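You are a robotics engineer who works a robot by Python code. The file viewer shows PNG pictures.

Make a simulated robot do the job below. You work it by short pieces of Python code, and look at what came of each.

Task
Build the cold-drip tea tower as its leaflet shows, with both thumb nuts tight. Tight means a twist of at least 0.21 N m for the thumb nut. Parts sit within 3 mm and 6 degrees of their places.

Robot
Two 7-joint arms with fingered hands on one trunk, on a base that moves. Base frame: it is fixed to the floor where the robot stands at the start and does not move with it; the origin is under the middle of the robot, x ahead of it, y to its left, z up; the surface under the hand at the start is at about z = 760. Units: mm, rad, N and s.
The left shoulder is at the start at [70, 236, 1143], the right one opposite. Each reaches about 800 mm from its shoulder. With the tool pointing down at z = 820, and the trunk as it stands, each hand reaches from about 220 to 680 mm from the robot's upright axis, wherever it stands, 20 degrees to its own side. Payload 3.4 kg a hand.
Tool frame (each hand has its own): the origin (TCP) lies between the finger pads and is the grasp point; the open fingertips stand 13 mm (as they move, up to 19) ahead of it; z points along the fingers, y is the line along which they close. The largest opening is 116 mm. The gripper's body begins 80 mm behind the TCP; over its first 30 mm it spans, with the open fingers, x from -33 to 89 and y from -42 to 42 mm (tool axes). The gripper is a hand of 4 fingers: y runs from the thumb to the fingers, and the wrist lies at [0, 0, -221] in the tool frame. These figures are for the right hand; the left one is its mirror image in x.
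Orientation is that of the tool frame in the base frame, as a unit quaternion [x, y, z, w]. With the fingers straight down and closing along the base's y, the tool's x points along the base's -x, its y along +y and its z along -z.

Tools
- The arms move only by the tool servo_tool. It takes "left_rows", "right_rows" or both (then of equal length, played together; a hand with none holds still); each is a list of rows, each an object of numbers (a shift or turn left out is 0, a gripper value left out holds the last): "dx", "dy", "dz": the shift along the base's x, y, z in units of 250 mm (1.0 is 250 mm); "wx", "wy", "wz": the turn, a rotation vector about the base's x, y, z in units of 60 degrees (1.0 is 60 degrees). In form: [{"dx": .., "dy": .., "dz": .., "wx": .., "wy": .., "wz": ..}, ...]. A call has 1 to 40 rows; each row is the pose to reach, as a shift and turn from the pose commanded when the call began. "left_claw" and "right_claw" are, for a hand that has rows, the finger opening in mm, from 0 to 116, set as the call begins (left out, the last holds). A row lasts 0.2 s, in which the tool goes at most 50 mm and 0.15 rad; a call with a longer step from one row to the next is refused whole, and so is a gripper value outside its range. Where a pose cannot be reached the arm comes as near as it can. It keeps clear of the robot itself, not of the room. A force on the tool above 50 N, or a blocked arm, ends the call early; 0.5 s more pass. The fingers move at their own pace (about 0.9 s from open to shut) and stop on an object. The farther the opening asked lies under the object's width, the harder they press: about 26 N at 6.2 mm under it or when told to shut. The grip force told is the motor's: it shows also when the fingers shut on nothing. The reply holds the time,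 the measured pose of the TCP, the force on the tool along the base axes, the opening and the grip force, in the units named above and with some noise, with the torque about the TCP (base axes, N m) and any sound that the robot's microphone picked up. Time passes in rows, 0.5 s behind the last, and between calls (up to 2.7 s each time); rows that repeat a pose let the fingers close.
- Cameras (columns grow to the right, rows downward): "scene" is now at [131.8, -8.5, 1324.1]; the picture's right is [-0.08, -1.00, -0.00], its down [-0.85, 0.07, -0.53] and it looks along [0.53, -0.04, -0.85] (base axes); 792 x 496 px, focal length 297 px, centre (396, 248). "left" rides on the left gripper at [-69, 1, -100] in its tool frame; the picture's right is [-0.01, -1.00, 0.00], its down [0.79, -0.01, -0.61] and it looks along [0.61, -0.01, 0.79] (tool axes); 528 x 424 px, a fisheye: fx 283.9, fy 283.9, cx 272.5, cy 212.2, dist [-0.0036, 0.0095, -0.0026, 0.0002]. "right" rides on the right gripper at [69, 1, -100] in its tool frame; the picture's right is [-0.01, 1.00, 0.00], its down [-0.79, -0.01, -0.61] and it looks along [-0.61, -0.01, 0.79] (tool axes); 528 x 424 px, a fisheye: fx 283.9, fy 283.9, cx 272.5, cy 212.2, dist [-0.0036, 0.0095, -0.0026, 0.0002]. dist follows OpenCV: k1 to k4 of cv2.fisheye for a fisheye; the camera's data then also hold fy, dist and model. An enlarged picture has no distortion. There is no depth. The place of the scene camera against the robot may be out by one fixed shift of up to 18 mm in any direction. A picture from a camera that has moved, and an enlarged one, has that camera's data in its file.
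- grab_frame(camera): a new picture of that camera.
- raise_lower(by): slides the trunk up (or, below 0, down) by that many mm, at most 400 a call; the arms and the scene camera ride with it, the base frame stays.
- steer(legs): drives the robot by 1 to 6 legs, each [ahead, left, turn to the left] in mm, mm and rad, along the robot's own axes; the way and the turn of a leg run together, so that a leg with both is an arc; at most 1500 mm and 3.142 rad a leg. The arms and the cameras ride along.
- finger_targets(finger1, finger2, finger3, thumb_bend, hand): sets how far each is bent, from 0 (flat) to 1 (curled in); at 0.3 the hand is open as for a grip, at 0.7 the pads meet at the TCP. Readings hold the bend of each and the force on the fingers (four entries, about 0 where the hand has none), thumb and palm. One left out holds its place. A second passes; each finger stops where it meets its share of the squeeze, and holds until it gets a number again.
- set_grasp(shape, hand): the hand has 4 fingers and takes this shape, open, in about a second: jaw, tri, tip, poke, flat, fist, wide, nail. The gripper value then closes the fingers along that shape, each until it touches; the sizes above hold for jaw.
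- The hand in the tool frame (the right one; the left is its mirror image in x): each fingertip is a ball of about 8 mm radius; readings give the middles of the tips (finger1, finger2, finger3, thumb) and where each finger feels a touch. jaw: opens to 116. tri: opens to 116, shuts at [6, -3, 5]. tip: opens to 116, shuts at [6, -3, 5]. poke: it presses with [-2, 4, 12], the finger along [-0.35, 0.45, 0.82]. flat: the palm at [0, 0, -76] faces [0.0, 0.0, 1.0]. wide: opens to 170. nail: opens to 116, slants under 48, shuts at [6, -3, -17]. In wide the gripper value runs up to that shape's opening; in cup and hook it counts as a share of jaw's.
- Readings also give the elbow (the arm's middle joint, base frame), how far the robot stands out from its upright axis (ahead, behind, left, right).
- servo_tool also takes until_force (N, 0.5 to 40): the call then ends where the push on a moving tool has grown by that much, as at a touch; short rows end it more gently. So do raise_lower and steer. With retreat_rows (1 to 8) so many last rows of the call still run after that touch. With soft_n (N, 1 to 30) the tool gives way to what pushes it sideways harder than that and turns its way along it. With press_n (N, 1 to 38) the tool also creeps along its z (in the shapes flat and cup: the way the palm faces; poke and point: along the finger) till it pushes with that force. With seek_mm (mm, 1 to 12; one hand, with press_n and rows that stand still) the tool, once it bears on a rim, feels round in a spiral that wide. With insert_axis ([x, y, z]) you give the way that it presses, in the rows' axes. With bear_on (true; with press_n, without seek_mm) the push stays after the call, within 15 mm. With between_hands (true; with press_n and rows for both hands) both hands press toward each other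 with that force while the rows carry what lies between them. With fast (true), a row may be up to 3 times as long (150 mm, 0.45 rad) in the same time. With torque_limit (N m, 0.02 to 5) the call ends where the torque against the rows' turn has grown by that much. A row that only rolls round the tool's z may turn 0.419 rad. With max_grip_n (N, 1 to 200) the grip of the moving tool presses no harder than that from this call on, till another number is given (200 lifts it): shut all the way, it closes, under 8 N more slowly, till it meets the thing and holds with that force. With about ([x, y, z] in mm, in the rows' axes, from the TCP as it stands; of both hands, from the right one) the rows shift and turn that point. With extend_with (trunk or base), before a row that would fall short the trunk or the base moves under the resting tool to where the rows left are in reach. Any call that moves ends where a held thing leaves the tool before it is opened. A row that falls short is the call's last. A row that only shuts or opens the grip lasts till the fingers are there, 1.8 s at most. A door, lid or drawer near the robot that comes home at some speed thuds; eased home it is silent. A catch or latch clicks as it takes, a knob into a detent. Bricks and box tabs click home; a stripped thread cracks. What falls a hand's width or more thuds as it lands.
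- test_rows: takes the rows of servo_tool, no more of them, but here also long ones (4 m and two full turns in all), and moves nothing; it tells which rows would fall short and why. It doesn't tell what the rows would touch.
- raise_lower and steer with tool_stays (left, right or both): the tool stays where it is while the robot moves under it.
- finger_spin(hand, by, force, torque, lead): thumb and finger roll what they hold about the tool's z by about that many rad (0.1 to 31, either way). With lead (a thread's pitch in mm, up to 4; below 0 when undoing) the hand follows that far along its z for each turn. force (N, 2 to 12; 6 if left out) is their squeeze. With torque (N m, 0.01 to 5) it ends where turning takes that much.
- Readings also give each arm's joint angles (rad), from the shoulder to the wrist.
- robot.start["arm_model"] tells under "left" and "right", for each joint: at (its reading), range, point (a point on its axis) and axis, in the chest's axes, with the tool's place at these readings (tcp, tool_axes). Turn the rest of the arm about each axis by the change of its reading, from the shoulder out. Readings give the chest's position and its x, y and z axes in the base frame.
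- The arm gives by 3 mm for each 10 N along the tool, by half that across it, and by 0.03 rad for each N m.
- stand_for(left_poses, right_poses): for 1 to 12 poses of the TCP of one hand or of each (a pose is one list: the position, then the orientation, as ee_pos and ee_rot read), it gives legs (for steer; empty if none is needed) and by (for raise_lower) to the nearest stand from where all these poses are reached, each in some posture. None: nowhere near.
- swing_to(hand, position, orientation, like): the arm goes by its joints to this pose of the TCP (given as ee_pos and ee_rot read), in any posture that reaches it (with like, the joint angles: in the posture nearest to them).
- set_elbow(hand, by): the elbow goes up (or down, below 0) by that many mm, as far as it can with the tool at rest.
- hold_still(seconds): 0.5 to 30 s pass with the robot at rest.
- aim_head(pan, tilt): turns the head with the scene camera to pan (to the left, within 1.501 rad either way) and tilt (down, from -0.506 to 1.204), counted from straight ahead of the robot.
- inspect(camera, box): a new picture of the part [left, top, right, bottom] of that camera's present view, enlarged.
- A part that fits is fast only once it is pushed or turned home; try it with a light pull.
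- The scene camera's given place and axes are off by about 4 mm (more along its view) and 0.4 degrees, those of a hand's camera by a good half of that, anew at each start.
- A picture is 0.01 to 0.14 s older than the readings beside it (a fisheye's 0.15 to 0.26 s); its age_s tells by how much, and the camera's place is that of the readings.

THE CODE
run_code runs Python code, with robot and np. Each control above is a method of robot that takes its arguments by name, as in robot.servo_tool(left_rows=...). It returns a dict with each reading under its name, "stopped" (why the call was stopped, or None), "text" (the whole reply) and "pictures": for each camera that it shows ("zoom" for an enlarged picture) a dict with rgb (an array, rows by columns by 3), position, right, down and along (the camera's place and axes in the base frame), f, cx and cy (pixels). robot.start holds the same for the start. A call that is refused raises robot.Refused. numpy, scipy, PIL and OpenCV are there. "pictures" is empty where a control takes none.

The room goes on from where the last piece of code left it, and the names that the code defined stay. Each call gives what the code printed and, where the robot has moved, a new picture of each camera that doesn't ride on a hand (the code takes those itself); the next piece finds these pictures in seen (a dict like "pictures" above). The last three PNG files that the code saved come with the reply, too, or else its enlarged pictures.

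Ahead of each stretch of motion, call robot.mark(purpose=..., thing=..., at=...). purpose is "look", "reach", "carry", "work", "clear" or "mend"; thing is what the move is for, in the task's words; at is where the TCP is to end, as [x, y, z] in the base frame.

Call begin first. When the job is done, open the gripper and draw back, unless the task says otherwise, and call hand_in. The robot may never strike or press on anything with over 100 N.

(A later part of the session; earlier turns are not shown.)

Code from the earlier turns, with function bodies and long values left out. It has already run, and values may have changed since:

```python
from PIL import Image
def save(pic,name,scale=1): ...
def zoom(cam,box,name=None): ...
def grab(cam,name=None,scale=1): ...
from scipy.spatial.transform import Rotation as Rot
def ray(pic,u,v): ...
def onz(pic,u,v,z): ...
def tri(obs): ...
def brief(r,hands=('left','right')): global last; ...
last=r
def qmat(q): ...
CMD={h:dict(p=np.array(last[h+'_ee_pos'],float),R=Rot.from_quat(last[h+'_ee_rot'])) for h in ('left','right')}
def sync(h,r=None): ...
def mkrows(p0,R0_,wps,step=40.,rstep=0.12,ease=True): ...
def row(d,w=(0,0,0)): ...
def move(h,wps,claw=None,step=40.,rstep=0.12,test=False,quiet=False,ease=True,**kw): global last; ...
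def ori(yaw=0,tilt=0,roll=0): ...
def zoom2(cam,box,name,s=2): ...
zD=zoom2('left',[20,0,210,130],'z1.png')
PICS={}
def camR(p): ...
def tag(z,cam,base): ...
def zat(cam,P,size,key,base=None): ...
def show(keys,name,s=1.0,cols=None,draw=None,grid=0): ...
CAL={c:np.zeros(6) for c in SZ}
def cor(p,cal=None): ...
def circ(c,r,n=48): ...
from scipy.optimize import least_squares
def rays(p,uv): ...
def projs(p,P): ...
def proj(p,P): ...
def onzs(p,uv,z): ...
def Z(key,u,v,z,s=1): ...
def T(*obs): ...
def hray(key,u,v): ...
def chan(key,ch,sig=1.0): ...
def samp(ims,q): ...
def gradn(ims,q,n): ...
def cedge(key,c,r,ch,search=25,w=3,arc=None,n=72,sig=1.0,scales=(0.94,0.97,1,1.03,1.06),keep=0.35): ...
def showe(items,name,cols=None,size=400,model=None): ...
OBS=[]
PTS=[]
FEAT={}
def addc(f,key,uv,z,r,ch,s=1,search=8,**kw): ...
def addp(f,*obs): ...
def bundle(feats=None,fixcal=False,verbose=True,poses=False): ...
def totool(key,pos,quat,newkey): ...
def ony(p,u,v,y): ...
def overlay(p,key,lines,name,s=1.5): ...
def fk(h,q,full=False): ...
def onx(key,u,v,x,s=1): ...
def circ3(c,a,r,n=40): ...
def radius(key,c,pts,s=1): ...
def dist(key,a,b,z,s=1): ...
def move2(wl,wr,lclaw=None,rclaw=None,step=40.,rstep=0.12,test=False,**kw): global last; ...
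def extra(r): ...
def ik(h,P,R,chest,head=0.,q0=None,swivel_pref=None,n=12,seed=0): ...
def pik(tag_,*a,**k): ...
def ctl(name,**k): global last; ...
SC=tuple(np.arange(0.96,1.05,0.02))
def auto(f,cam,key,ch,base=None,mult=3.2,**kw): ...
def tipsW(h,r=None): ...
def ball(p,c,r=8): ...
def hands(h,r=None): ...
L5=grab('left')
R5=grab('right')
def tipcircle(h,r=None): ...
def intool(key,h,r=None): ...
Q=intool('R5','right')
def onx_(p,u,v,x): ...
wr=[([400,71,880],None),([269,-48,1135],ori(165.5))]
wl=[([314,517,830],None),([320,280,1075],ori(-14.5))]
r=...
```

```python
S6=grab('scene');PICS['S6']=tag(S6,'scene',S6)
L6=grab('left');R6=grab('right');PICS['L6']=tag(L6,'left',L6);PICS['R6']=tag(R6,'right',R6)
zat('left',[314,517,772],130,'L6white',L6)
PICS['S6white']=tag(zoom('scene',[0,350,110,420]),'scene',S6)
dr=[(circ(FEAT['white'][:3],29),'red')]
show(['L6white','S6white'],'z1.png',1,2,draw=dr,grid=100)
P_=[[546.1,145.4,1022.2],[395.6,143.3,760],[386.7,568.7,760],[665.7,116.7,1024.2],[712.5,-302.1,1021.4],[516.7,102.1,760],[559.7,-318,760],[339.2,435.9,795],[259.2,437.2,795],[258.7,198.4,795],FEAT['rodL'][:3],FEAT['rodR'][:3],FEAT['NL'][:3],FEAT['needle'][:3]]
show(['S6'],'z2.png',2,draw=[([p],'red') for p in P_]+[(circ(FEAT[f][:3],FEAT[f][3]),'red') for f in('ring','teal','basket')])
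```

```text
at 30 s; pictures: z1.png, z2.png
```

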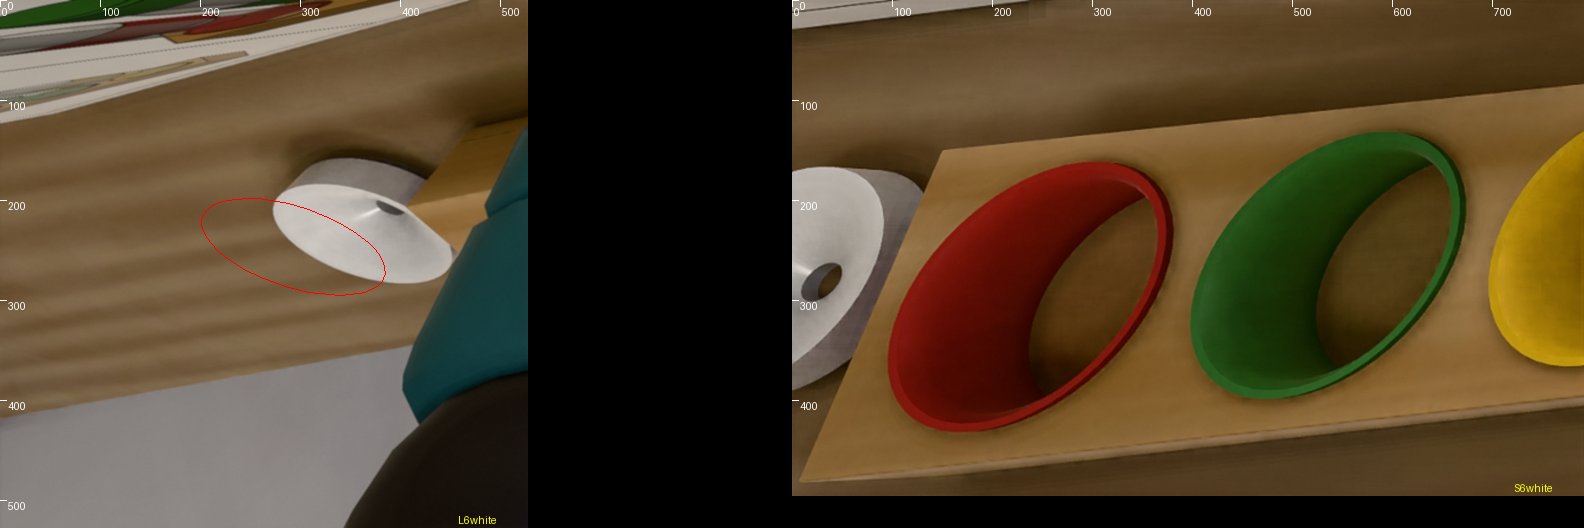

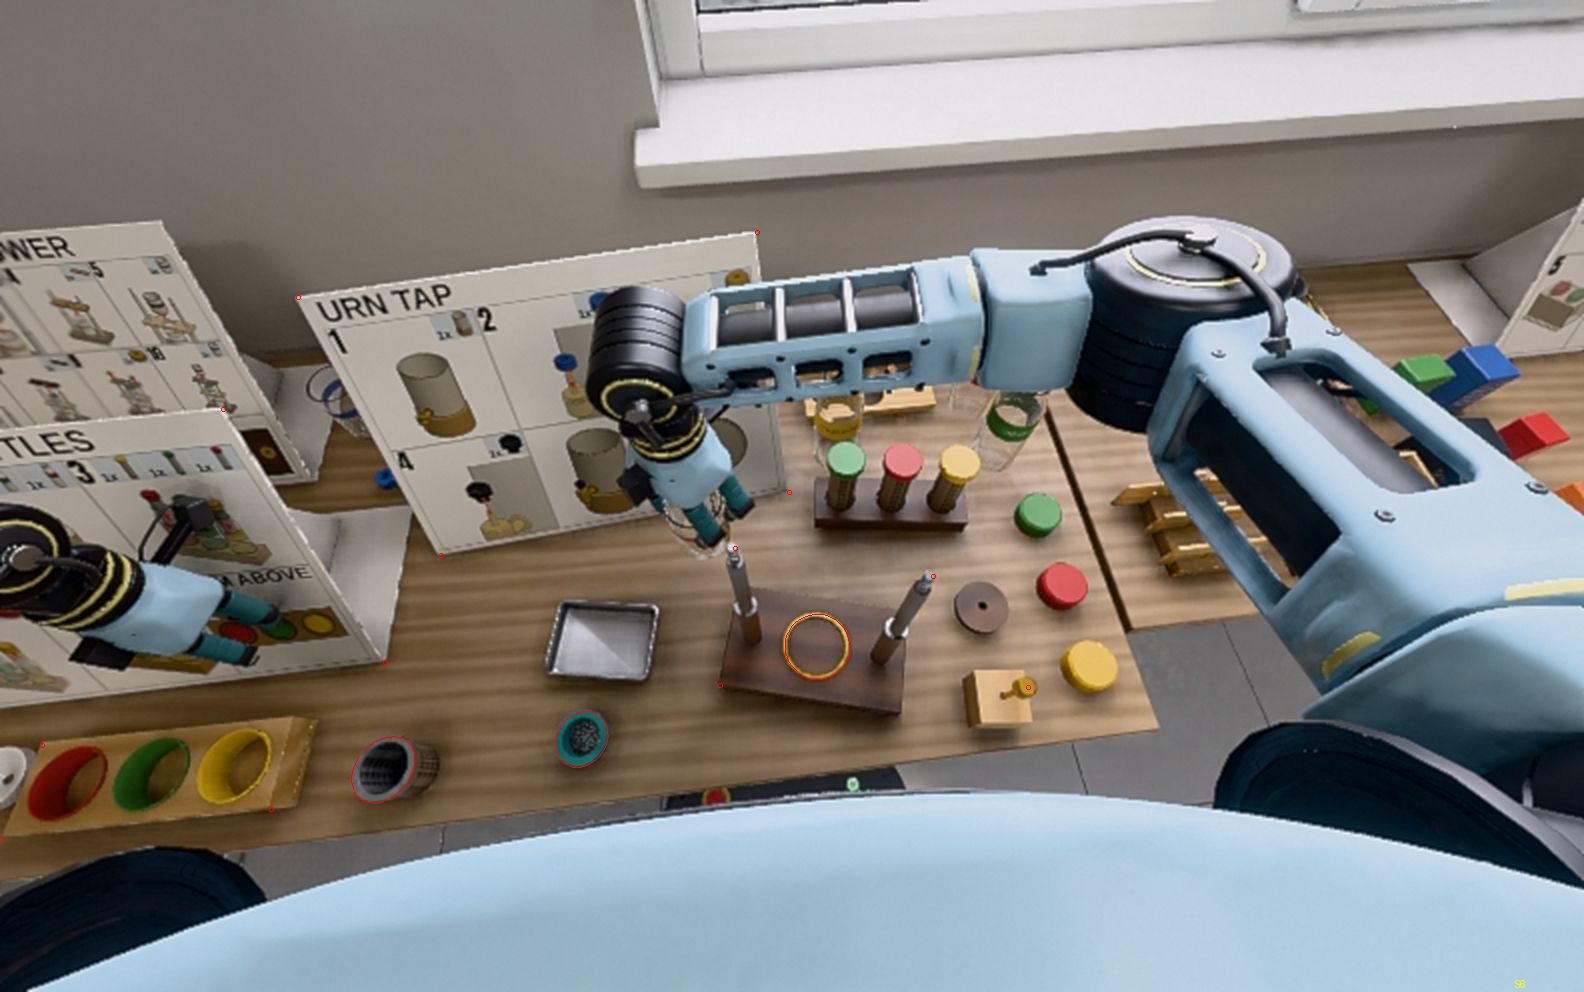

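```python
c0=Z('L6white',362,233,779); print(c0)
zat('left',c0-[0,0,8],70,'L6white2',L6)
FEAT['white2']=np.r_[c0,29]
it=[addc('white2','L6white2',None,779,29,'b',search=25,w=4,scales=SC),addc('white2','S6white',None,779,29,'b',search=25,w=4,scales=SC)]
bundle(feats=['white2'],fixcal=True)
c=FEAT['white2']
dr=[(circ(c[:3],c[3]),'red'),(circ([c[0],c[1],c[2]-10],29),'lime'),(circ([c[0],c[1],c[2]-19],24),'cyan')]
show(['L6white2'],'z1.png',2,draw=dr); show(['L6white2'],'z2.png',2)
# the leaflet's drawing of it
PICS['zD']=zD
Image.fromarray(np.asarray(zD['rgb']).astype(np.uint8)).crop((420,310,528,430)).resize((972,1080),Image.BICUBIC).save('z3.png')
```

```text
[315.9 485.9 779. ]
white2 [313.8 487.  778.8  28.5] sd [0.6 1.1 0.7] {'L6white2': 0.26, 'S6white': 0.74}
at 30 s; pictures: z1.png, z2.png, z3.png
```

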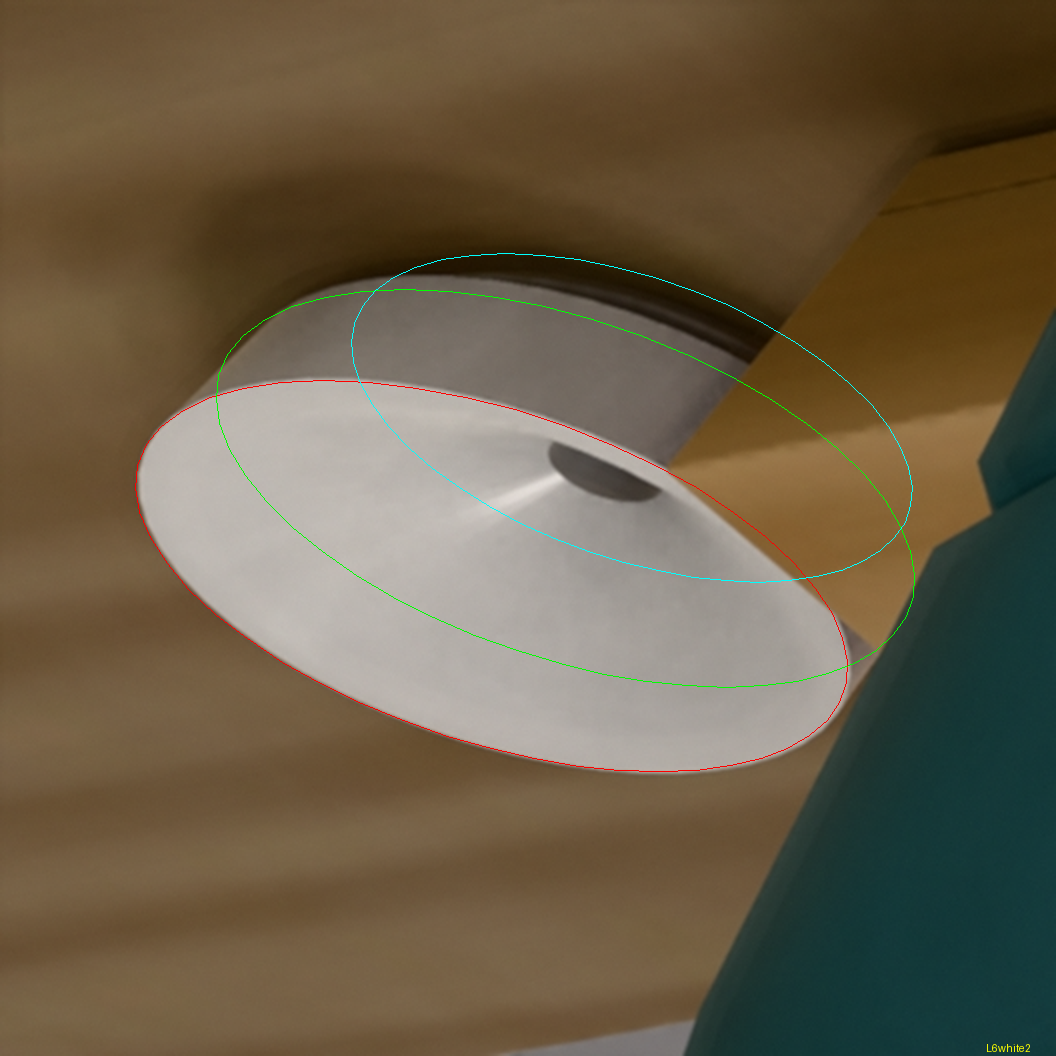

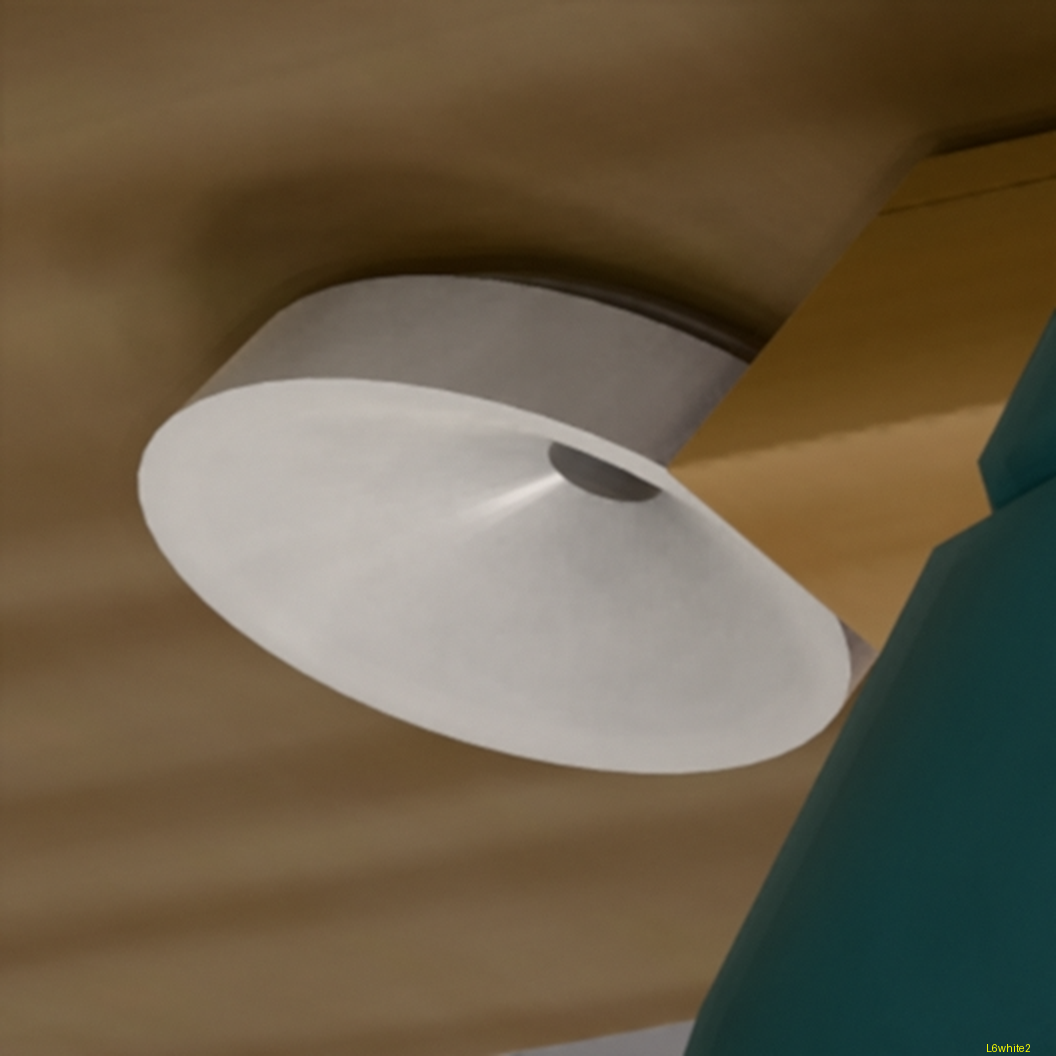

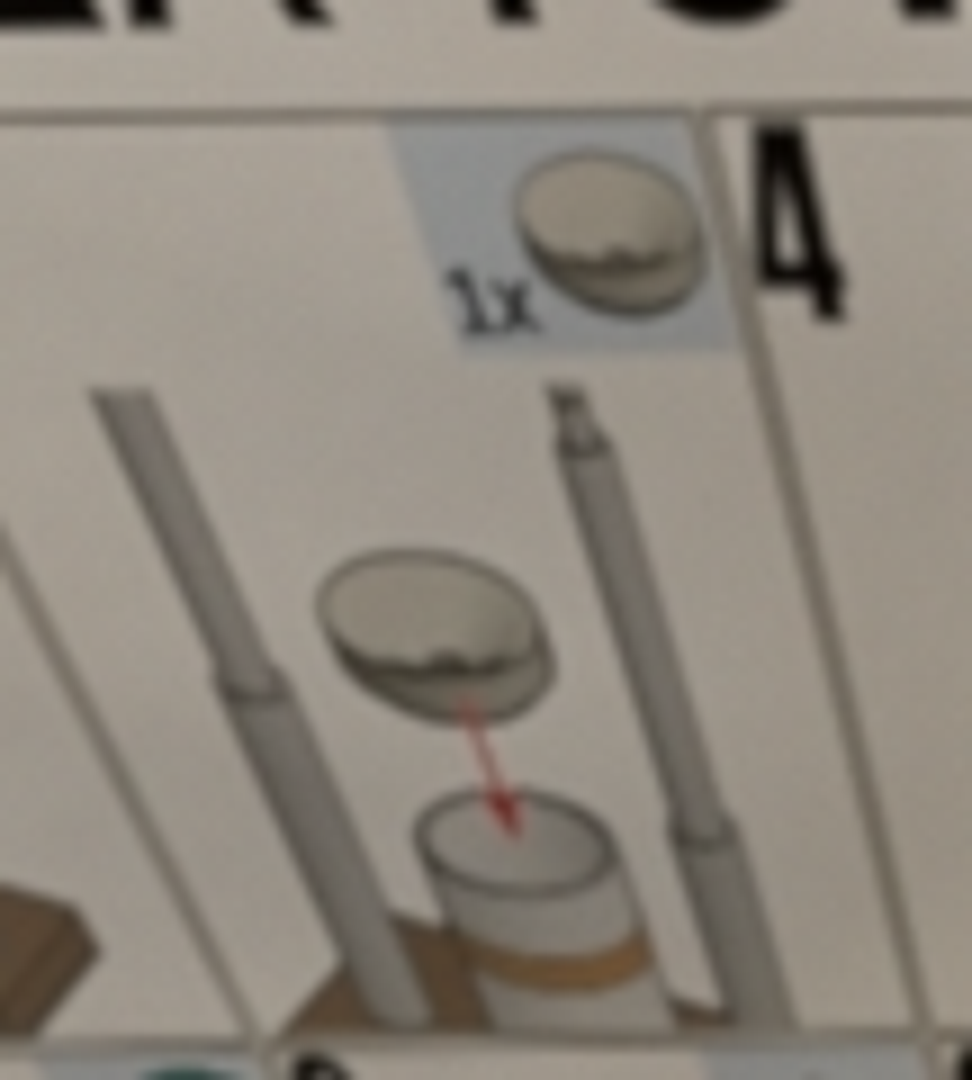

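```python
class Halt(Exception): pass
def chk(r,ok=False):
    if r['stopped'] and not ok: raise Halt(r['stopped'])
    return r
def plan(h,wps,**k):
    rows,p,R=mkrows(CMD[h]['p'],CMD[h]['R'],wps,k.get('step',40.),k.get('rstep',.12)); t=robot.test_rows(**{h+'_rows':rows})['text']
    if 'every row' not in t: raise Halt(t)
_move,_move2,_ctl=move,move2,ctl
def move(h,wps,ok=False,**k):
    if k.get('test'): return _move(h,wps,**k)
    plan(h,wps,**k); return chk(_move(h,wps,**k),ok)
def move2(wl,wr,ok=False,**k):
    if k.get('test'): return _move2(wl,wr,**k)
    plan('left',wl,**k);plan('right',wr,**k); return chk(_move2(wl,wr,**k),ok)
def ctl(name,ok=False,**k):
    r=_ctl(name,**k)
    if name in('steer','raise_lower','swing_to','set_elbow'): sync('left');sync('right')
    return chk(r,ok)
def hands(h,r=None):
    r=r or last; print(' ',h,'tips',r[h+'_fingertips'],'forces',r[h+'_finger forces'],'bend',r[h+'_bend'],'touch',r.get(h+'_touch'))
def snap(cam,key):
    p=grab(cam); PICS[key]=tag(p,cam,p); return p
robot.mark(purpose='mend',thing='hands clear of the leaflet; carafe over the tower stand',at=[359,-328,1135])
move2([([330,330,900],ori(50))],[([465,-235,1090],ori(150)),([359,-376,1135],ori(165.5))],lclaw=70)
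r=ctl('steer',legs=[[0,48,0]])
hands('right')
R7=snap('right','R7');show(['R7'],'z1.png',2,draw=[(circ(FEAT['ring'][:3],34.4),'red'),([FEAT['rodL'][:3]],'red'),([FEAT['rodR'][:3]],'red')])
```

```text
t 32.7 stopped: None
  left pos [332.3, 328.7, 901.4] rot [-0.424, 0.906, 0.001, 0.001] F [0.3, -0.4, -0.1] T [-0.04, -0.01, -0.01] w 69.0 gf 0.0 elbow [78.1, 220.1, 1255.7]
  right pos [358.6, -374.7, 1135.4] rot [0.992, -0.127, -0.001, 0.0] F [0.9, -0.1, -1.0] T [-0.01, 0.01, 0.01] w 42.2 gf 12.4 elbow [378.7, -675.2, 1290.1]
  base [90.0, -276.8, -0.002] trunk [-746.0, 194.0]
   > left joints allow a turn about the tool's z of: [1.92, -4.014]
   > right joints allow a turn about the tool's z of: [3.142, -3.491]
t 34.5 stopped: None
  left pos [330.5, 378.2, 901.1] rot [-0.424, 0.906, 0.001, -0.001] F [-0.4, -0.4, -0.3] T [-0.06, 0.01, 0.01] w 69.0 gf 0.0 elbow [76.4, 270.2, 1253.3]
  right pos [359.7, -327.6, 1134.4] rot [0.992, -0.127, -0.001, 0.0] F [0.2, -0.1, -1.1] T [-0.01, 0.0, -0.05] w 42.2 gf 12.0 elbow [377.5, -624.7, 1289.1]
  base [91.2, -229.4, 0.004] trunk [-746.0, 194.0]
  right tips [[19.3, 28.1, 4.1], [-18.7, 28.3, 4.1], [-19.1, -28.4, 4.1], [18.7, -27.8, 4.2]] forces [11.7, 10.6, 12.5, 0.0, 10.6, 0.0] bend [0.56, 0.56, 0.56, 0.55] touch [[15.6, 23.6, 4.3], [-14.8, 24.5, 3.5], [-16.2, -24.3, 4.1], [15.9, -25.3, 4.2]]
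at 35 s; pictures: scene, z1.png
```

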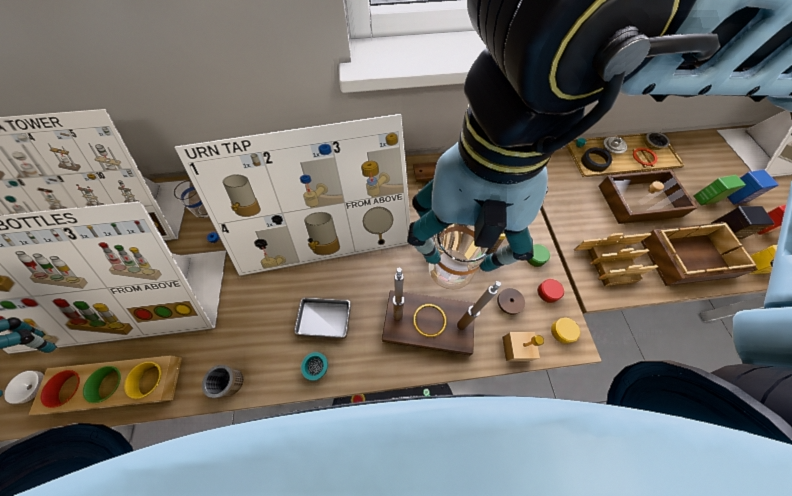

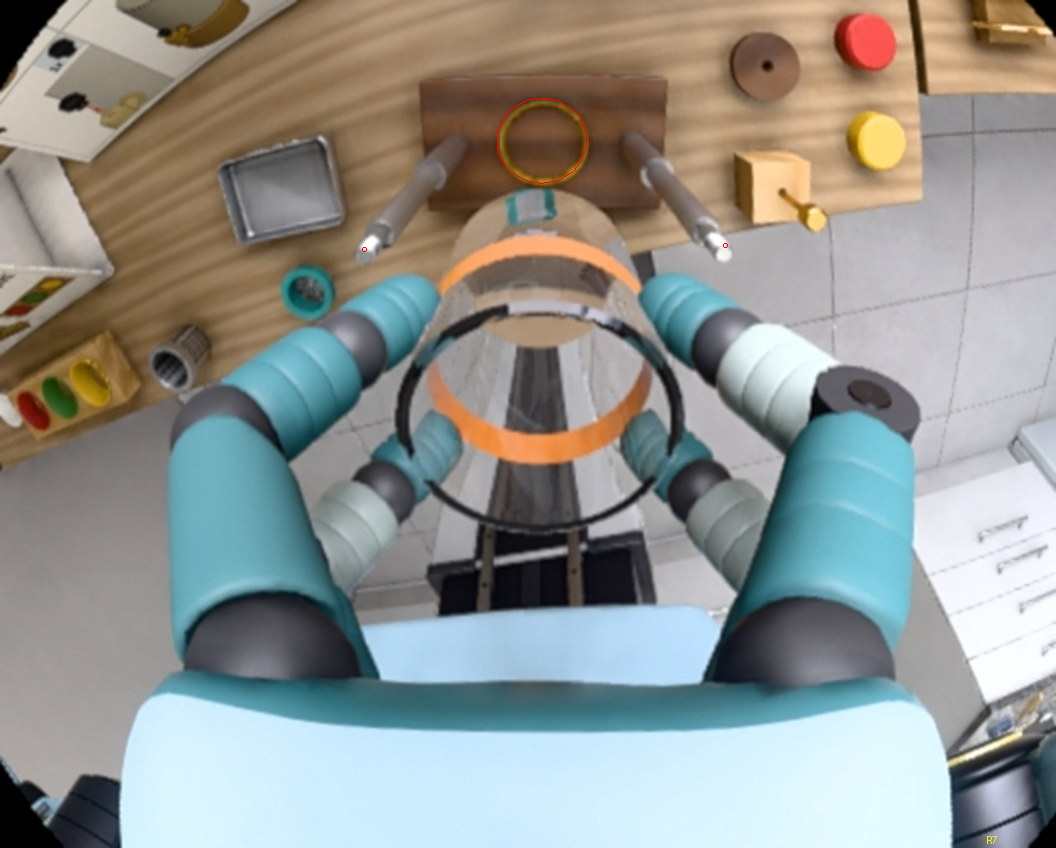

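```python
R7=snap('right','R7');S7=snap('scene','S7')
it=[auto('ring','right','R7ring','yellow',R7),auto('ring','scene','S7ring','lum',S7),auto('teal','right','R7teal','teal',R7),auto('teal','scene','S7teal','teal',S7),auto('basket','scene','S7basket','b',S7)]
showe(it,'z1.png',5,300)
for f in('rodL','rodR'):
    zat('right',FEAT[f][:3],40,'R7'+f,R7);zat('scene',FEAT[f][:3],70,'S7'+f,S7)
show(['R7rodL','R7rodR','S7rodL','S7rodR'],'z2.png',1,2,grid=100,draw=[(circ(FEAT[f][:3],3.3),'red') for f in('rodL','rodR')])
```

```text
at 35 s; pictures: z1.png, z2.png
```

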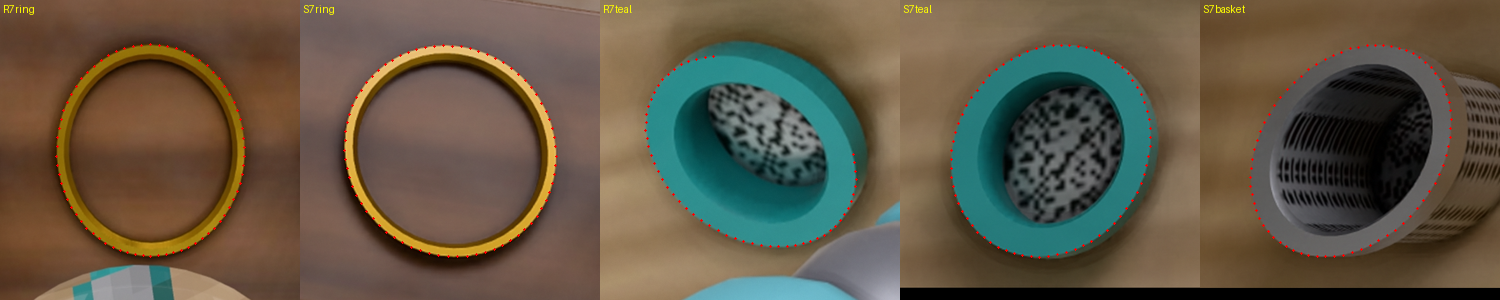

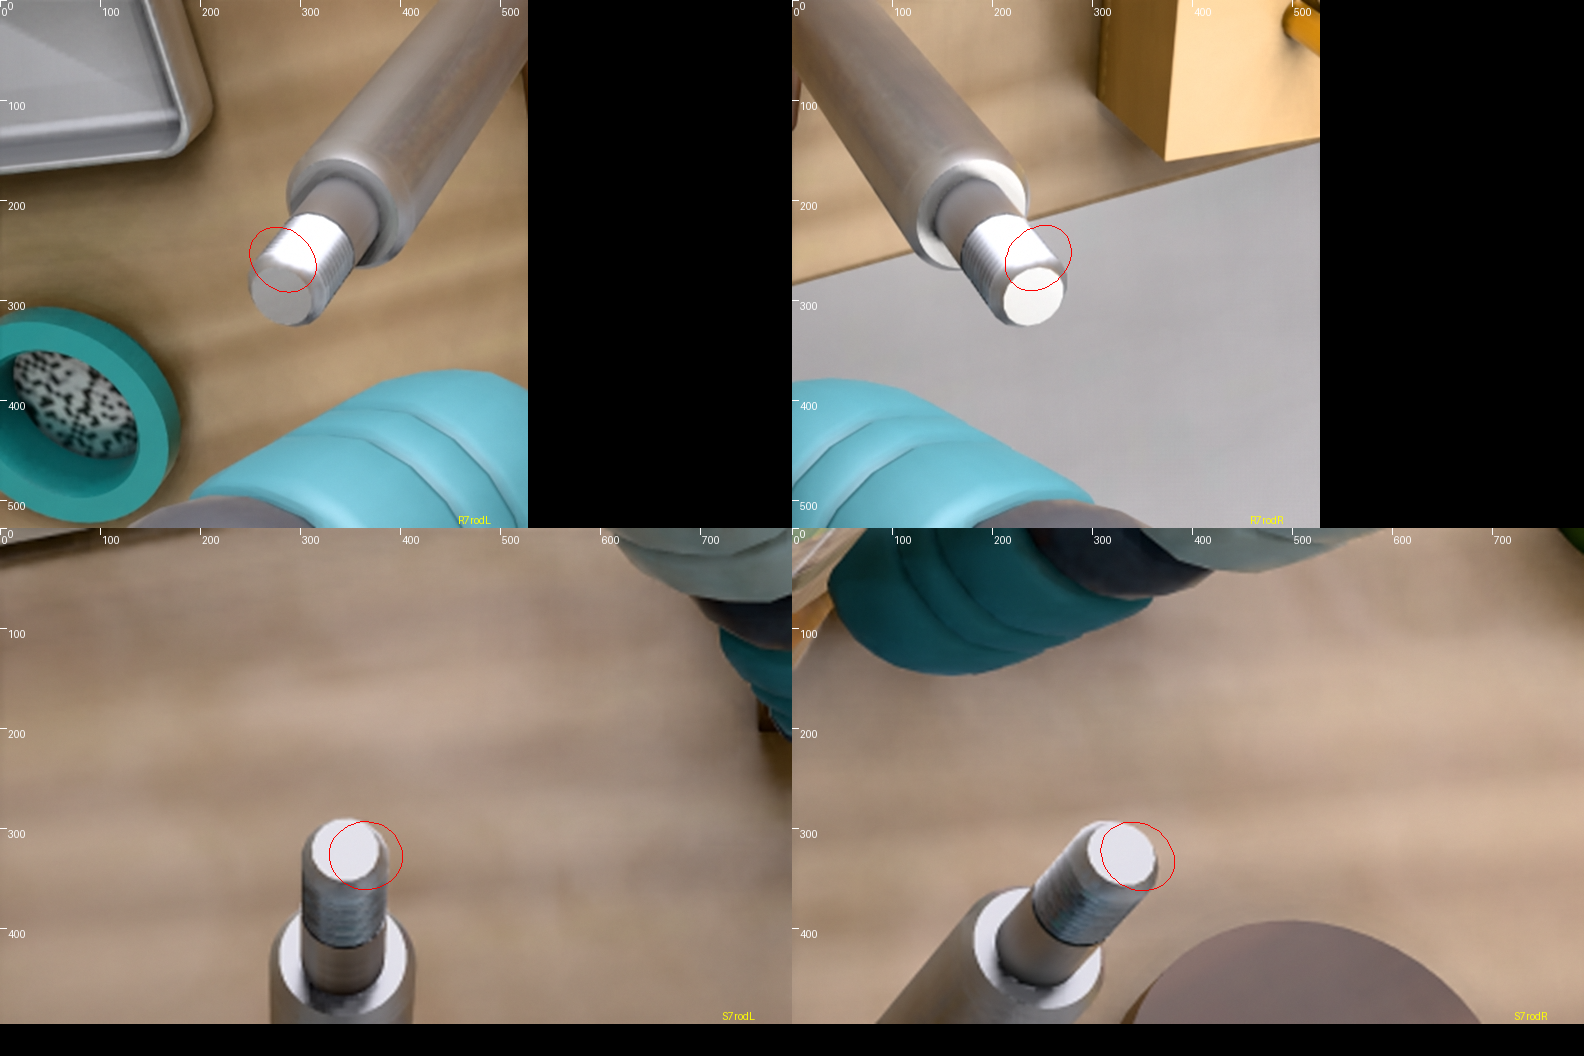

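```python
import re,time
def addpt(f,key,u,v,s=1):
    PTS[:]=[p for p in PTS if not(p[0]==f and p[1]==key)]; PTS.append((f,key,(u+.5)/s-.5,(v+.5)/s-.5))
addpt('rodL','R7rodL',281,295);addpt('rodR','R7rodR',241,296);addpt('rodL','S7rodL',345,322);addpt('rodR','S7rodR',329,325)
FEAT['shL']=np.array([376,-262,1012.7,0]);FEAT['shR']=np.array([342,-394.8,1012.7,0])
addpt('shL','S2tower',644,178,1.5);addpt('shL','R1tower',788,800,2)
VIEW={}
def vid(key): return re.match(r'[A-Z]\d+',key).group(0)
for k,p in PICS.items():
    if re.match(r'[A-Z]\d+',k): p['vid']=vid(k)
_tag=tag
def cor(p,cal=None,view=None):
    cal=cal or CAL; view=VIEW if view is None else view
    if 'vid' not in p:
        for k,q in PICS.items():
            if q is p and re.match(r'[A-Z]\d+',k): p['vid']=vid(k)
    c=cal[p['cam']]+view.get(p.get('vid'),0); R0_=p['R0']
    D=R0_@Rot.from_rotvec(c[3:]).as_matrix()@R0_.T
    q=dict(p); q['position']=np.array(p['position'],float)+R0_@c[:3]+(cal['shift'] if p['cam']=='scene' else 0)
    for k in('right','down','along'): q[k]=D@np.array(p[k],float)
    return q
from scipy.sparse import lil_matrix
def bundle(feats=None,fixcal=False,verbose=True,views=True,extra_=None):
    fs=[f for f in FEAT if (feats is None or f in feats) and (any(o[0]==f for o in OBS) or any(o[0]==f for o in PTS))]
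    ob=[('c',)+o for o in OBS if o[0] in fs and len(o[2])>=4]+[('p',o[0],o[1],np.array(o[2:])) for o in PTS if o[0] in fs]
    vs=sorted({vid(o[2]) for o in ob}) if views else []
    names=['scene','left','right']; nf=21+4*len(fs)
    x0=np.concatenate([CAL[c] for c in names]+[CAL['shift']]+[FEAT[f] for f in fs]+[VIEW.get(v,np.zeros(6)) for v in vs])
    def unpack(x):
        cal={c:x[6*i:6*i+6] for i,c in enumerate(names)}; cal['shift']=x[18:21]
        return (CAL if fixcal else cal),{f:x[21+4*i:25+4*i] for i,f in enumerate(fs)},({v:x[nf+6*i:nf+6*i+6] for i,v in enumerate(vs)} if views else VIEW)
    def one(o,cal,F,V):
        t,f,k,e=o; p=cor(PICS[k],cal,V); D=np.linalg.norm(F[f][:3]-p['position'])
        if t=='c':
            X=onzs(p,e,F[f][2]); d=np.hypot(X[:,0]-F[f][0],X[:,1]-F[f][1])-F[f][3]
            return d,d/np.hypot(0.15+D*0.0002,0.6*D/p['f'])*np.sqrt(3/len(e))
        d=(proj(p,F[f][:3])-e)*D/p['f']; return d,d/np.hypot(0.1+D*0.0002,1.0*D/p['f'])
    def pri(x):
        cal,F,V=unpack(x)
        r=[x[:21]-x0[:21]] if fixcal else [cal['scene']/[3,3,5,.005,.005,.005],cal['left']/[2,2,4,.004,.004,.004],cal['right']/[2,2,4,.004,.004,.004],cal['shift']/9]
        r.append(np.array([(F[f][3]-FEAT[f][3])*0.01 for f in fs]))
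        r+=[V[v]/[.5,.5,.5,.0012,.0012,.0012] for v in vs]
        if all(f in F for f in('ring','rodL','rodR')): r+=[((F['rodL'][:2]+F['rodR'][:2])/2-F['ring'][:2])/0.4,[(F['rodL'][2]-F['rodR'][2])/0.2]]
        if extra_: r.append(extra_(F))
        return np.concatenate(r)
    def res(x):
        cal,F,V=unpack(x); return np.concatenate([one(o,cal,F,V)[1] for o in ob]+[pri(x)])
    def jac(x):
        u=unpack(x); r0=[one(o,*u)[1] for o in ob]; p0=pri(x); J=np.zeros((sum(map(len,r0))+len(p0),len(x))); at=np.cumsum([0]+[len(a) for a in r0])
        for j in range(len(x)):
            h=1e-5; y=x.copy(); y[j]+=h; u=unpack(y); J[at[-1]:,j]=(pri(y)-p0)/h
            for i,o in enumerate(ob):
                cam=PICS[o[2]]['cam']
                if j<18: dep=(not fixcal) and names[j//6]==cam
                elif j<21: dep=(not fixcal) and cam=='scene'
                elif j<nf: dep=fs[(j-21)//4]==o[1]
                else: dep=vs[(j-nf)//6]==vid(o[2])
                if dep: J[at[i]:at[i+1],j]=(one(o,*u)[1]-r0[i])/h
        return J
    s=least_squares(res,x0,jac=jac,loss='soft_l1',f_scale=1.5,x_scale='jac',max_nfev=25)
    cal,F,V=unpack(s.x)
    if not fixcal: CAL.update({k:v.copy() for k,v in cal.items()})
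    FEAT.update({k:v.copy() for k,v in F.items()})
    if views: VIEW.update({k:v.copy() for k,v in V.items()})
    sd=np.sqrt(np.abs(np.diag(np.linalg.pinv(s.jac.T@s.jac))))
    if verbose:
        if not fixcal:
            for i,c in enumerate(names): print(c,CAL[c][:3],np.degrees(CAL[c][3:]).round(2).tolist(),'sd',sd[6*i:6*i+3],np.degrees(sd[6*i+3:6*i+6]).round(2).tolist())
            print('shift',CAL['shift'],'cost',round(s.cost,1))
        for i,f in enumerate(fs):
            if verbose is True or f in verbose: print(f,FEAT[f],'sd',sd[21+4*i:24+4*i],{o[2]:round(float(np.sqrt(np.mean(one(o,cal,F,V)[0]**2))),2) for o in ob if o[1]==f})
t0=time.time();bundle(verbose=['ring','rodL','rodR','teal','basket','white','white2','orange','shL','NL']);print(time.time()-t0)
for v in VIEW: print(v,VIEW[v][:3],np.degrees(VIEW[v][3:]).round(2).tolist())
```

```text
scene [-0.1  1.1 -4.1] [-0.11, -0.02, 0.02] sd [1.4 2.2 3.6] [0.07, 0.07, 0.07]
left [-1.5  1.1  8. ] [-0.42, 0.02, 0.23] sd [1.1 1.2 1.5] [0.11, 0.11, 0.12]
right [ 0.3  2.1 -2. ] [0.14, 0.04, -0.01] sd [0.4 1.  1.4] [0.07, 0.07, 0.08]
shift [ 6.2 -5.4  5.5] cost 48.0
ring [ 356.9 -328.1  790.5   34.1] sd [0.4 0.5 1.8] {'S2tower': 0.3, 'R1tower': 0.15, 'R0': 0.81, 'S0c': 0.51, 'S3ring': 0.11, 'R7ring': 0.11, 'S7ring': 0.16}
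teal [291.2 -83.2 781.2  26. ] sd [0.4 0.5 1.8] {'S2teal': 0.09, 'R1teal': 0.06, 'L0': 1.02, 'S0': 0.68, 'R3teal': 0.19, 'S3teal': 0.08, 'R7teal': 0.11, 'S7teal': 0.05}
basket [279.5  87.9 814.7  28. ] sd [0.6 0.6 1.8] {'S2basket': 0.12, 'R1basket': 0.19, 'L1': 0.33, 'S0': 0.56, 'R3basket': 0.09, 'S3basket': 0.09, 'S7basket': 0.07}
white [312.5 515.9 778.6  28.9] sd [0.9 0.9 1.9] {'S2white': 0.14, 'L2white': 0.11, 'L1': 0.66, 'L3white': 0.23, 'L4white': 0.15}
orange [399.9  71.  844.5  28.6] sd [0.5 0.5 1.7] {'S2orange': 0.33, 'R1orange': 0.34, 'L0': 0.66, 'R3orange': 0.37, 'R4orange': 0.2}
rodL [ 374.  -262.1 1040.5    0. ] sd [0.4 0.4 1.7] {'R1tower': 0.38, 'S2tower': 0.16, 'S0c': 1.02, 'R7rodL': 0.07, 'S7rodL': 0.07}
rodR [ 340.  -393.9 1040.5    0. ] sd [0.4 0.5 1.7] {'R1tower': 0.18, 'S0c': 0.6, 'R0': 0.37, 'R7rodR': 0.04, 'S7rodR': 0.04}
NL [ 327.8 -224.   786.7   -0. ] sd [0.6 0.6 2.3] {'R1tower': 0.29, 'S2tower': 0.22, 'R0': 0.65}
white2 [311.5 487.8 778.2  28.9] sd [1.7 3.3 2.6] {'L6white2': 0.13, 'S6white': 0.19}
shL [ 374.1 -262.2 1014.4    0. ] sd [0.6 0.5 1.9] {'S2tower': 0.01, 'R1tower': 0.01}
6.178245544433594
L0 [-0.   0.1 -0. ] [-0.01, -0.01, 0.02]
L1 [-0.  -0.5  0.1] [0.03, -0.01, 0.02]
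L2 [ 0.2  0.2 -0.1] [-0.03, 0.03, -0.02]
L3 [ 0.3  0.3 -0.4] [-0.01, 0.02, 0.01]
L4 [-0.5 -0.1  0.6] [0.01, -0.02, -0.0]
L6 [-0.  0. -0.] [0.0, -0.01, -0.0]
R0 [-0.5  0.3 -0.2] [-0.04, -0.02, -0.0]
R1 [ 0.5 -0.2  0.2] [0.03, 0.03, 0.04]
R3 [ 0.7  1.2 -0.6] [-0.02, 0.08, -0.04]
R4 [-0.5 -1.2  0.3] [0.03, -0.02, 0.0]
R7 [-0.  -0.   0.1] [0.0, -0.06, -0.0]
S0 [-0.2 -0.2 -0.1] [0.0, -0.0, -0.04]
S2 [ 0.1 -0.   0. ] [-0.01, 0.0, 0.03]
S3 [0.  0.2 0. ] [-0.03, -0.01, 0.0]
S6 [0. 0. 0.] [-0.0, 0.01, -0.01]
S7 [ 0.1  0.  -0. ] [0.02, -0.01, 0.02]
at 35 s; pictures: none, as the robot has not moved
```

```python
robot.mark(purpose='carry',thing='carafe with the orange band into the ring of the stand',at=[357,-328,857])
move2([([311.5,487.8,850],ori(88))],[([357,-328,1080],ori(165.5)),([357,-328,869],ori(165.5))],step=35)
hands('right')
R8=snap('right','R8');L8=snap('left','L8');S8=snap('scene','S8')
zat('right',[357,-328,795],100,'R8ring',R8);zat('scene',[357,-328,795],150,'S8ring',S8)
show(['R8ring','S8ring'],'z1.png',1.3,draw=[(circ(FEAT['ring'][:3],34.1),'red')]);show(['L8','R8'],'z2.png',1.5)
```

```text
t 37.0 stopped: None
  left pos [312.6, 487.1, 848.9] rot [-0.694, 0.72, 0.0, -0.001] F [-0.7, -0.3, -0.1] T [-0.02, 0.0, 0.0] w 69.0 gf 0.0 elbow [142.7, 281.7, 1224.1]
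  right pos [355.0, -329.2, 870.2] rot [0.992, -0.127, -0.001, 0.001] F [0.2, -0.7, -1.1] T [-0.02, 0.01, -0.01] w 42.0 gf 11.6 elbow [373.2, -626.4, 1162.0]
  base [91.2, -229.3, 0.004] trunk [-746.0, 194.0]
   > left joints allow a turn about the tool's z of: [2.094, -3.84]
   > right joints allow a turn about the tool's z of: [3.316, -3.665]
  right tips [[19.3, 28.1, 4.1], [-18.1, 27.2, 5.2], [-19.1, -28.4, 4.1], [19.3, -29.0, 3.8]] forces [12.1, 11.7, 13.1, 0.0, 11.6, 0.1] bend [0.57, 0.57, 0.56, 0.55] touch [[16.2, 23.0, 3.9], [-15.8, 23.1, 4.5], [-15.9, -23.7, 4.5], [16.1, -25.7, 3.8]]
at 37 s; pictures: scene, z2.png
```

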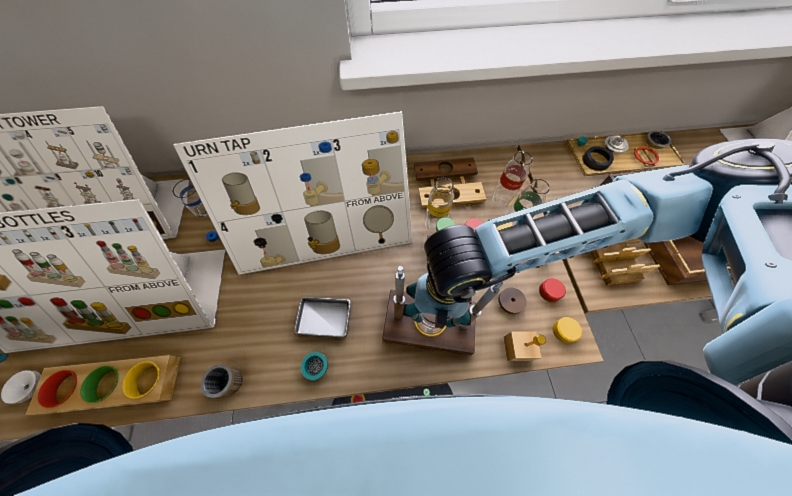

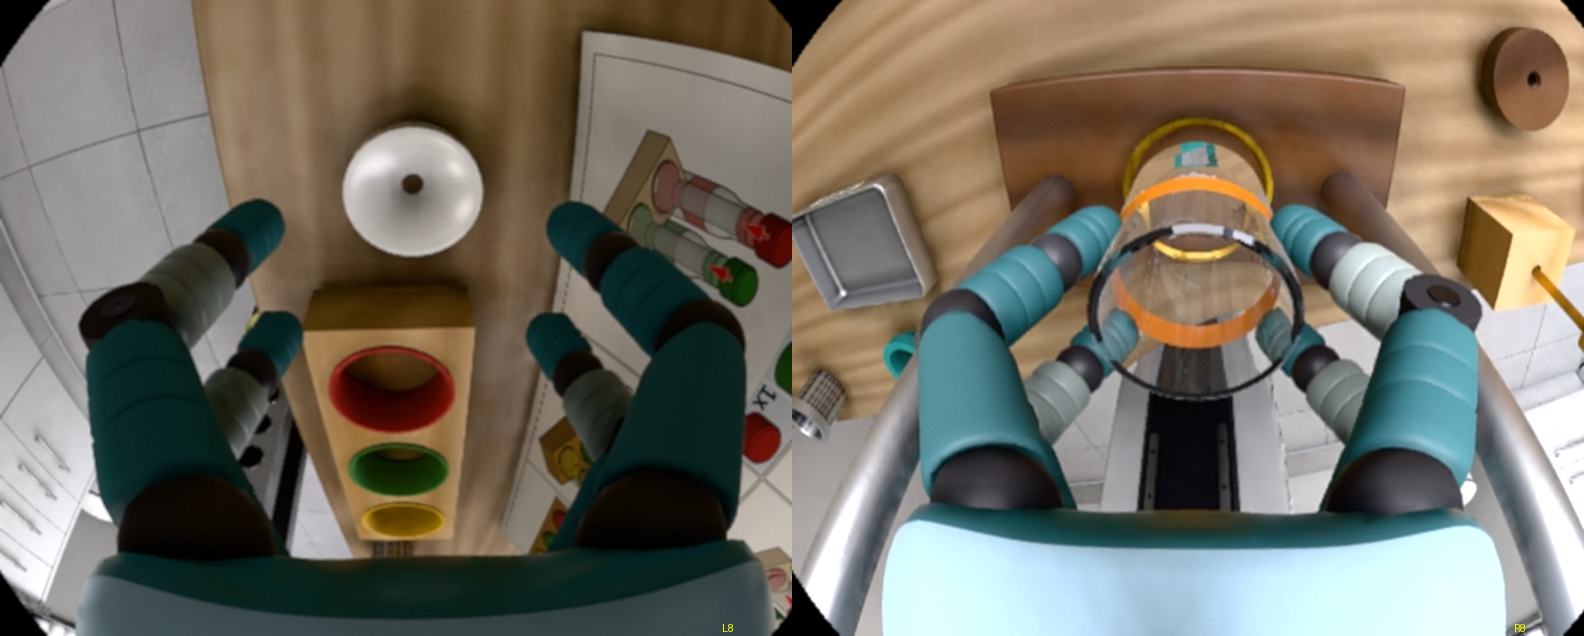

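```python
R8=snap('right','R8');L8=snap('left','L8')
zat('right',[357,-328,795],100,'R8ring',R8)
def fitc(key,e,z,r=None,p=None):
    X=onzs(p or cor(PICS[key]),e,z)[:,:2]; c0=X.mean(0)
    f=(lambda x:np.hypot(*(X-x[:2]).T)-(r or x[2]))
    s=least_squares(f,np.r_[c0,np.hypot(*(X-c0).T).mean()],loss='soft_l1',f_scale=.2); return np.r_[s.x[:2],z,r or s.x[2]],round(float(np.median(np.abs(s.fun))),2)
e=cedge('R8ring',FEAT['ring'][:3],34.1,'yellow',search=15,w=4,arc=[(-100,70)],scales=SC)
print('ring',fitc('R8ring',e,790.5),fitc('R8ring',e,790.5,34.1),'tcp',last['right_ee_pos'])
tp=np.array(last['right_ee_pos'])
it=[auto('white2','left','L8white','b',L8),('R8ring',e)]
print('funnel',fitc('L8white',it[0][1],778.5),last['left_ee_pos'])
show(['R8ring','S8ring'],'a.png',1.3,draw=[(circ(FEAT['ring'][:3],34.1),'red'),(circ(tp-[0,0,71],28.4),'cyan')]);showe(it,'b.png')
```

```text
ring (array([ 357.1, -327.2,  790.5,   33.6]), 0.05) (array([ 356.6, -327.1,  790.5,   34.1]), 0.11) tcp [355.0, -329.2, 870.2]
funnel (array([314.6, 487.2, 778.5,  29.2]), 0.04) [312.6, 487.1, 848.9]
at 37 s; pictures: b.png
```

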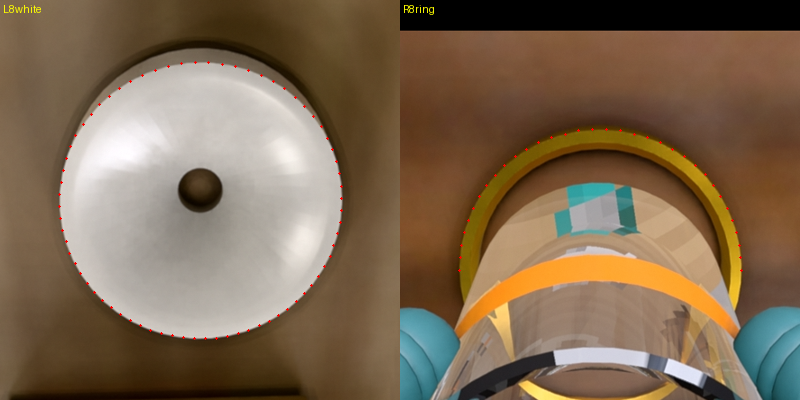

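```python
e2=cedge('R8ring',tp-[0,0,71],28.4,'lum',search=12,w=4,arc=[(-85,55)],scales=(1,))
print(fitc('R8ring',e2,tp[2]-71),fitc('R8ring',e2,tp[2]-71,28.5),tp)
showe([('R8ring',e2)],'b.png',size=600)
show(['S8ring'],'a.png',1.3,draw=[(circ(FEAT['ring'][:3],34.1),'red'),(circ(tp-[0,0,71],28.4),'cyan')])
```

```text
(array([ 352.9, -325.8,  799.2,   29.4]), 0.03) (array([ 353.8, -326.1,  799.2,   28.5]), 0.09) [ 355.  -329.2  870.2]
at 37 s; pictures: b.png, a.png
```

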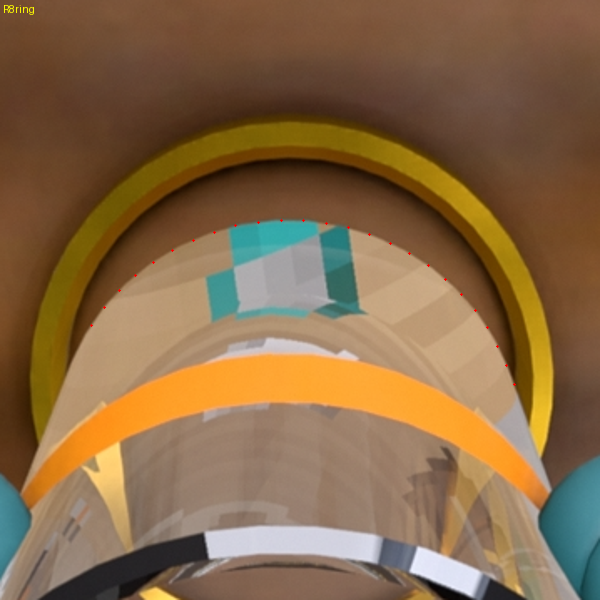

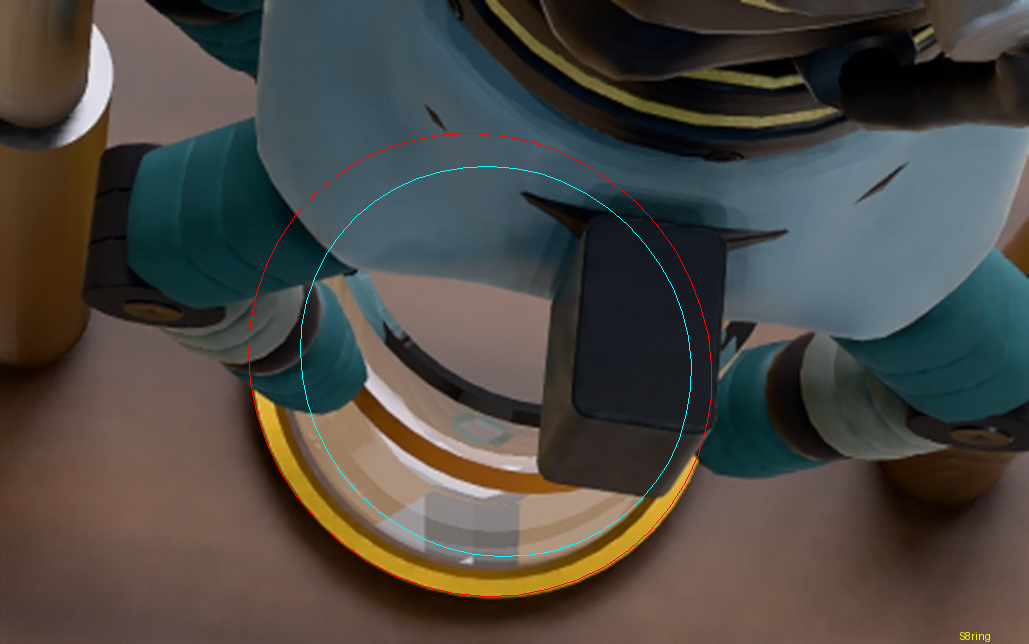

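```python
def rel(h,ds,**k):
    p=CMD[h]['p']; return move(h,[(p+np.array(d,float),None) for d in ds],**k)
r=rel('right',[[3.2,-1.2,-4],[3.2,-1.2,-18]],step=4,until_force=3,ok=True,ease=False)
hands('right')
R9=snap('right','R9');S9=snap('scene','S9');zat('right',[357,-328,795],100,'R9ring',R9);zat('scene',[357,-328,795],150,'S9ring',S9)
show(['R9ring','S9ring'],'a.png',1)
```

```text
t 38.9 stopped: stopped in row 6 (right hand): the force on the tool changed by as much as was asked; the commanded pose now lies on the row's line, as far along as the tool got
  right pos [358.7, -329.4, 856.7] rot [0.992, -0.127, -0.001, 0.001] F [-0.8, -0.2, 0.4] T [-0.01, 0.03, 0.02] w 42.0 gf 11.6 elbow [370.7, -622.4, 1157.2]
  base [91.2, -229.3, 0.004] trunk [-740.0, 200.0]
   > right joints allow a turn about the tool's z of: [3.316, -3.665]
   > stopped in row 6 (right hand): the force on the tool changed by as much as was asked; the commanded pose now lies on the row's line, as far along as the tool got
  right tips [[19.3, 28.1, 4.1], [-18.1, 27.2, 5.2], [-19.1, -28.4, 4.1], [19.3, -29.0, 3.8]] forces [12.8, 11.9, 13.7, 0.1, 11.7, 0.0] bend [0.57, 0.57, 0.56, 0.55] touch [[16.5, 22.9, 3.8], [-15.1, 23.1, 3.4], [-16.5, -23.9, 3.9], [15.7, -25.6, 3.9]]
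at 39 s; pictures: scene, a.png
```

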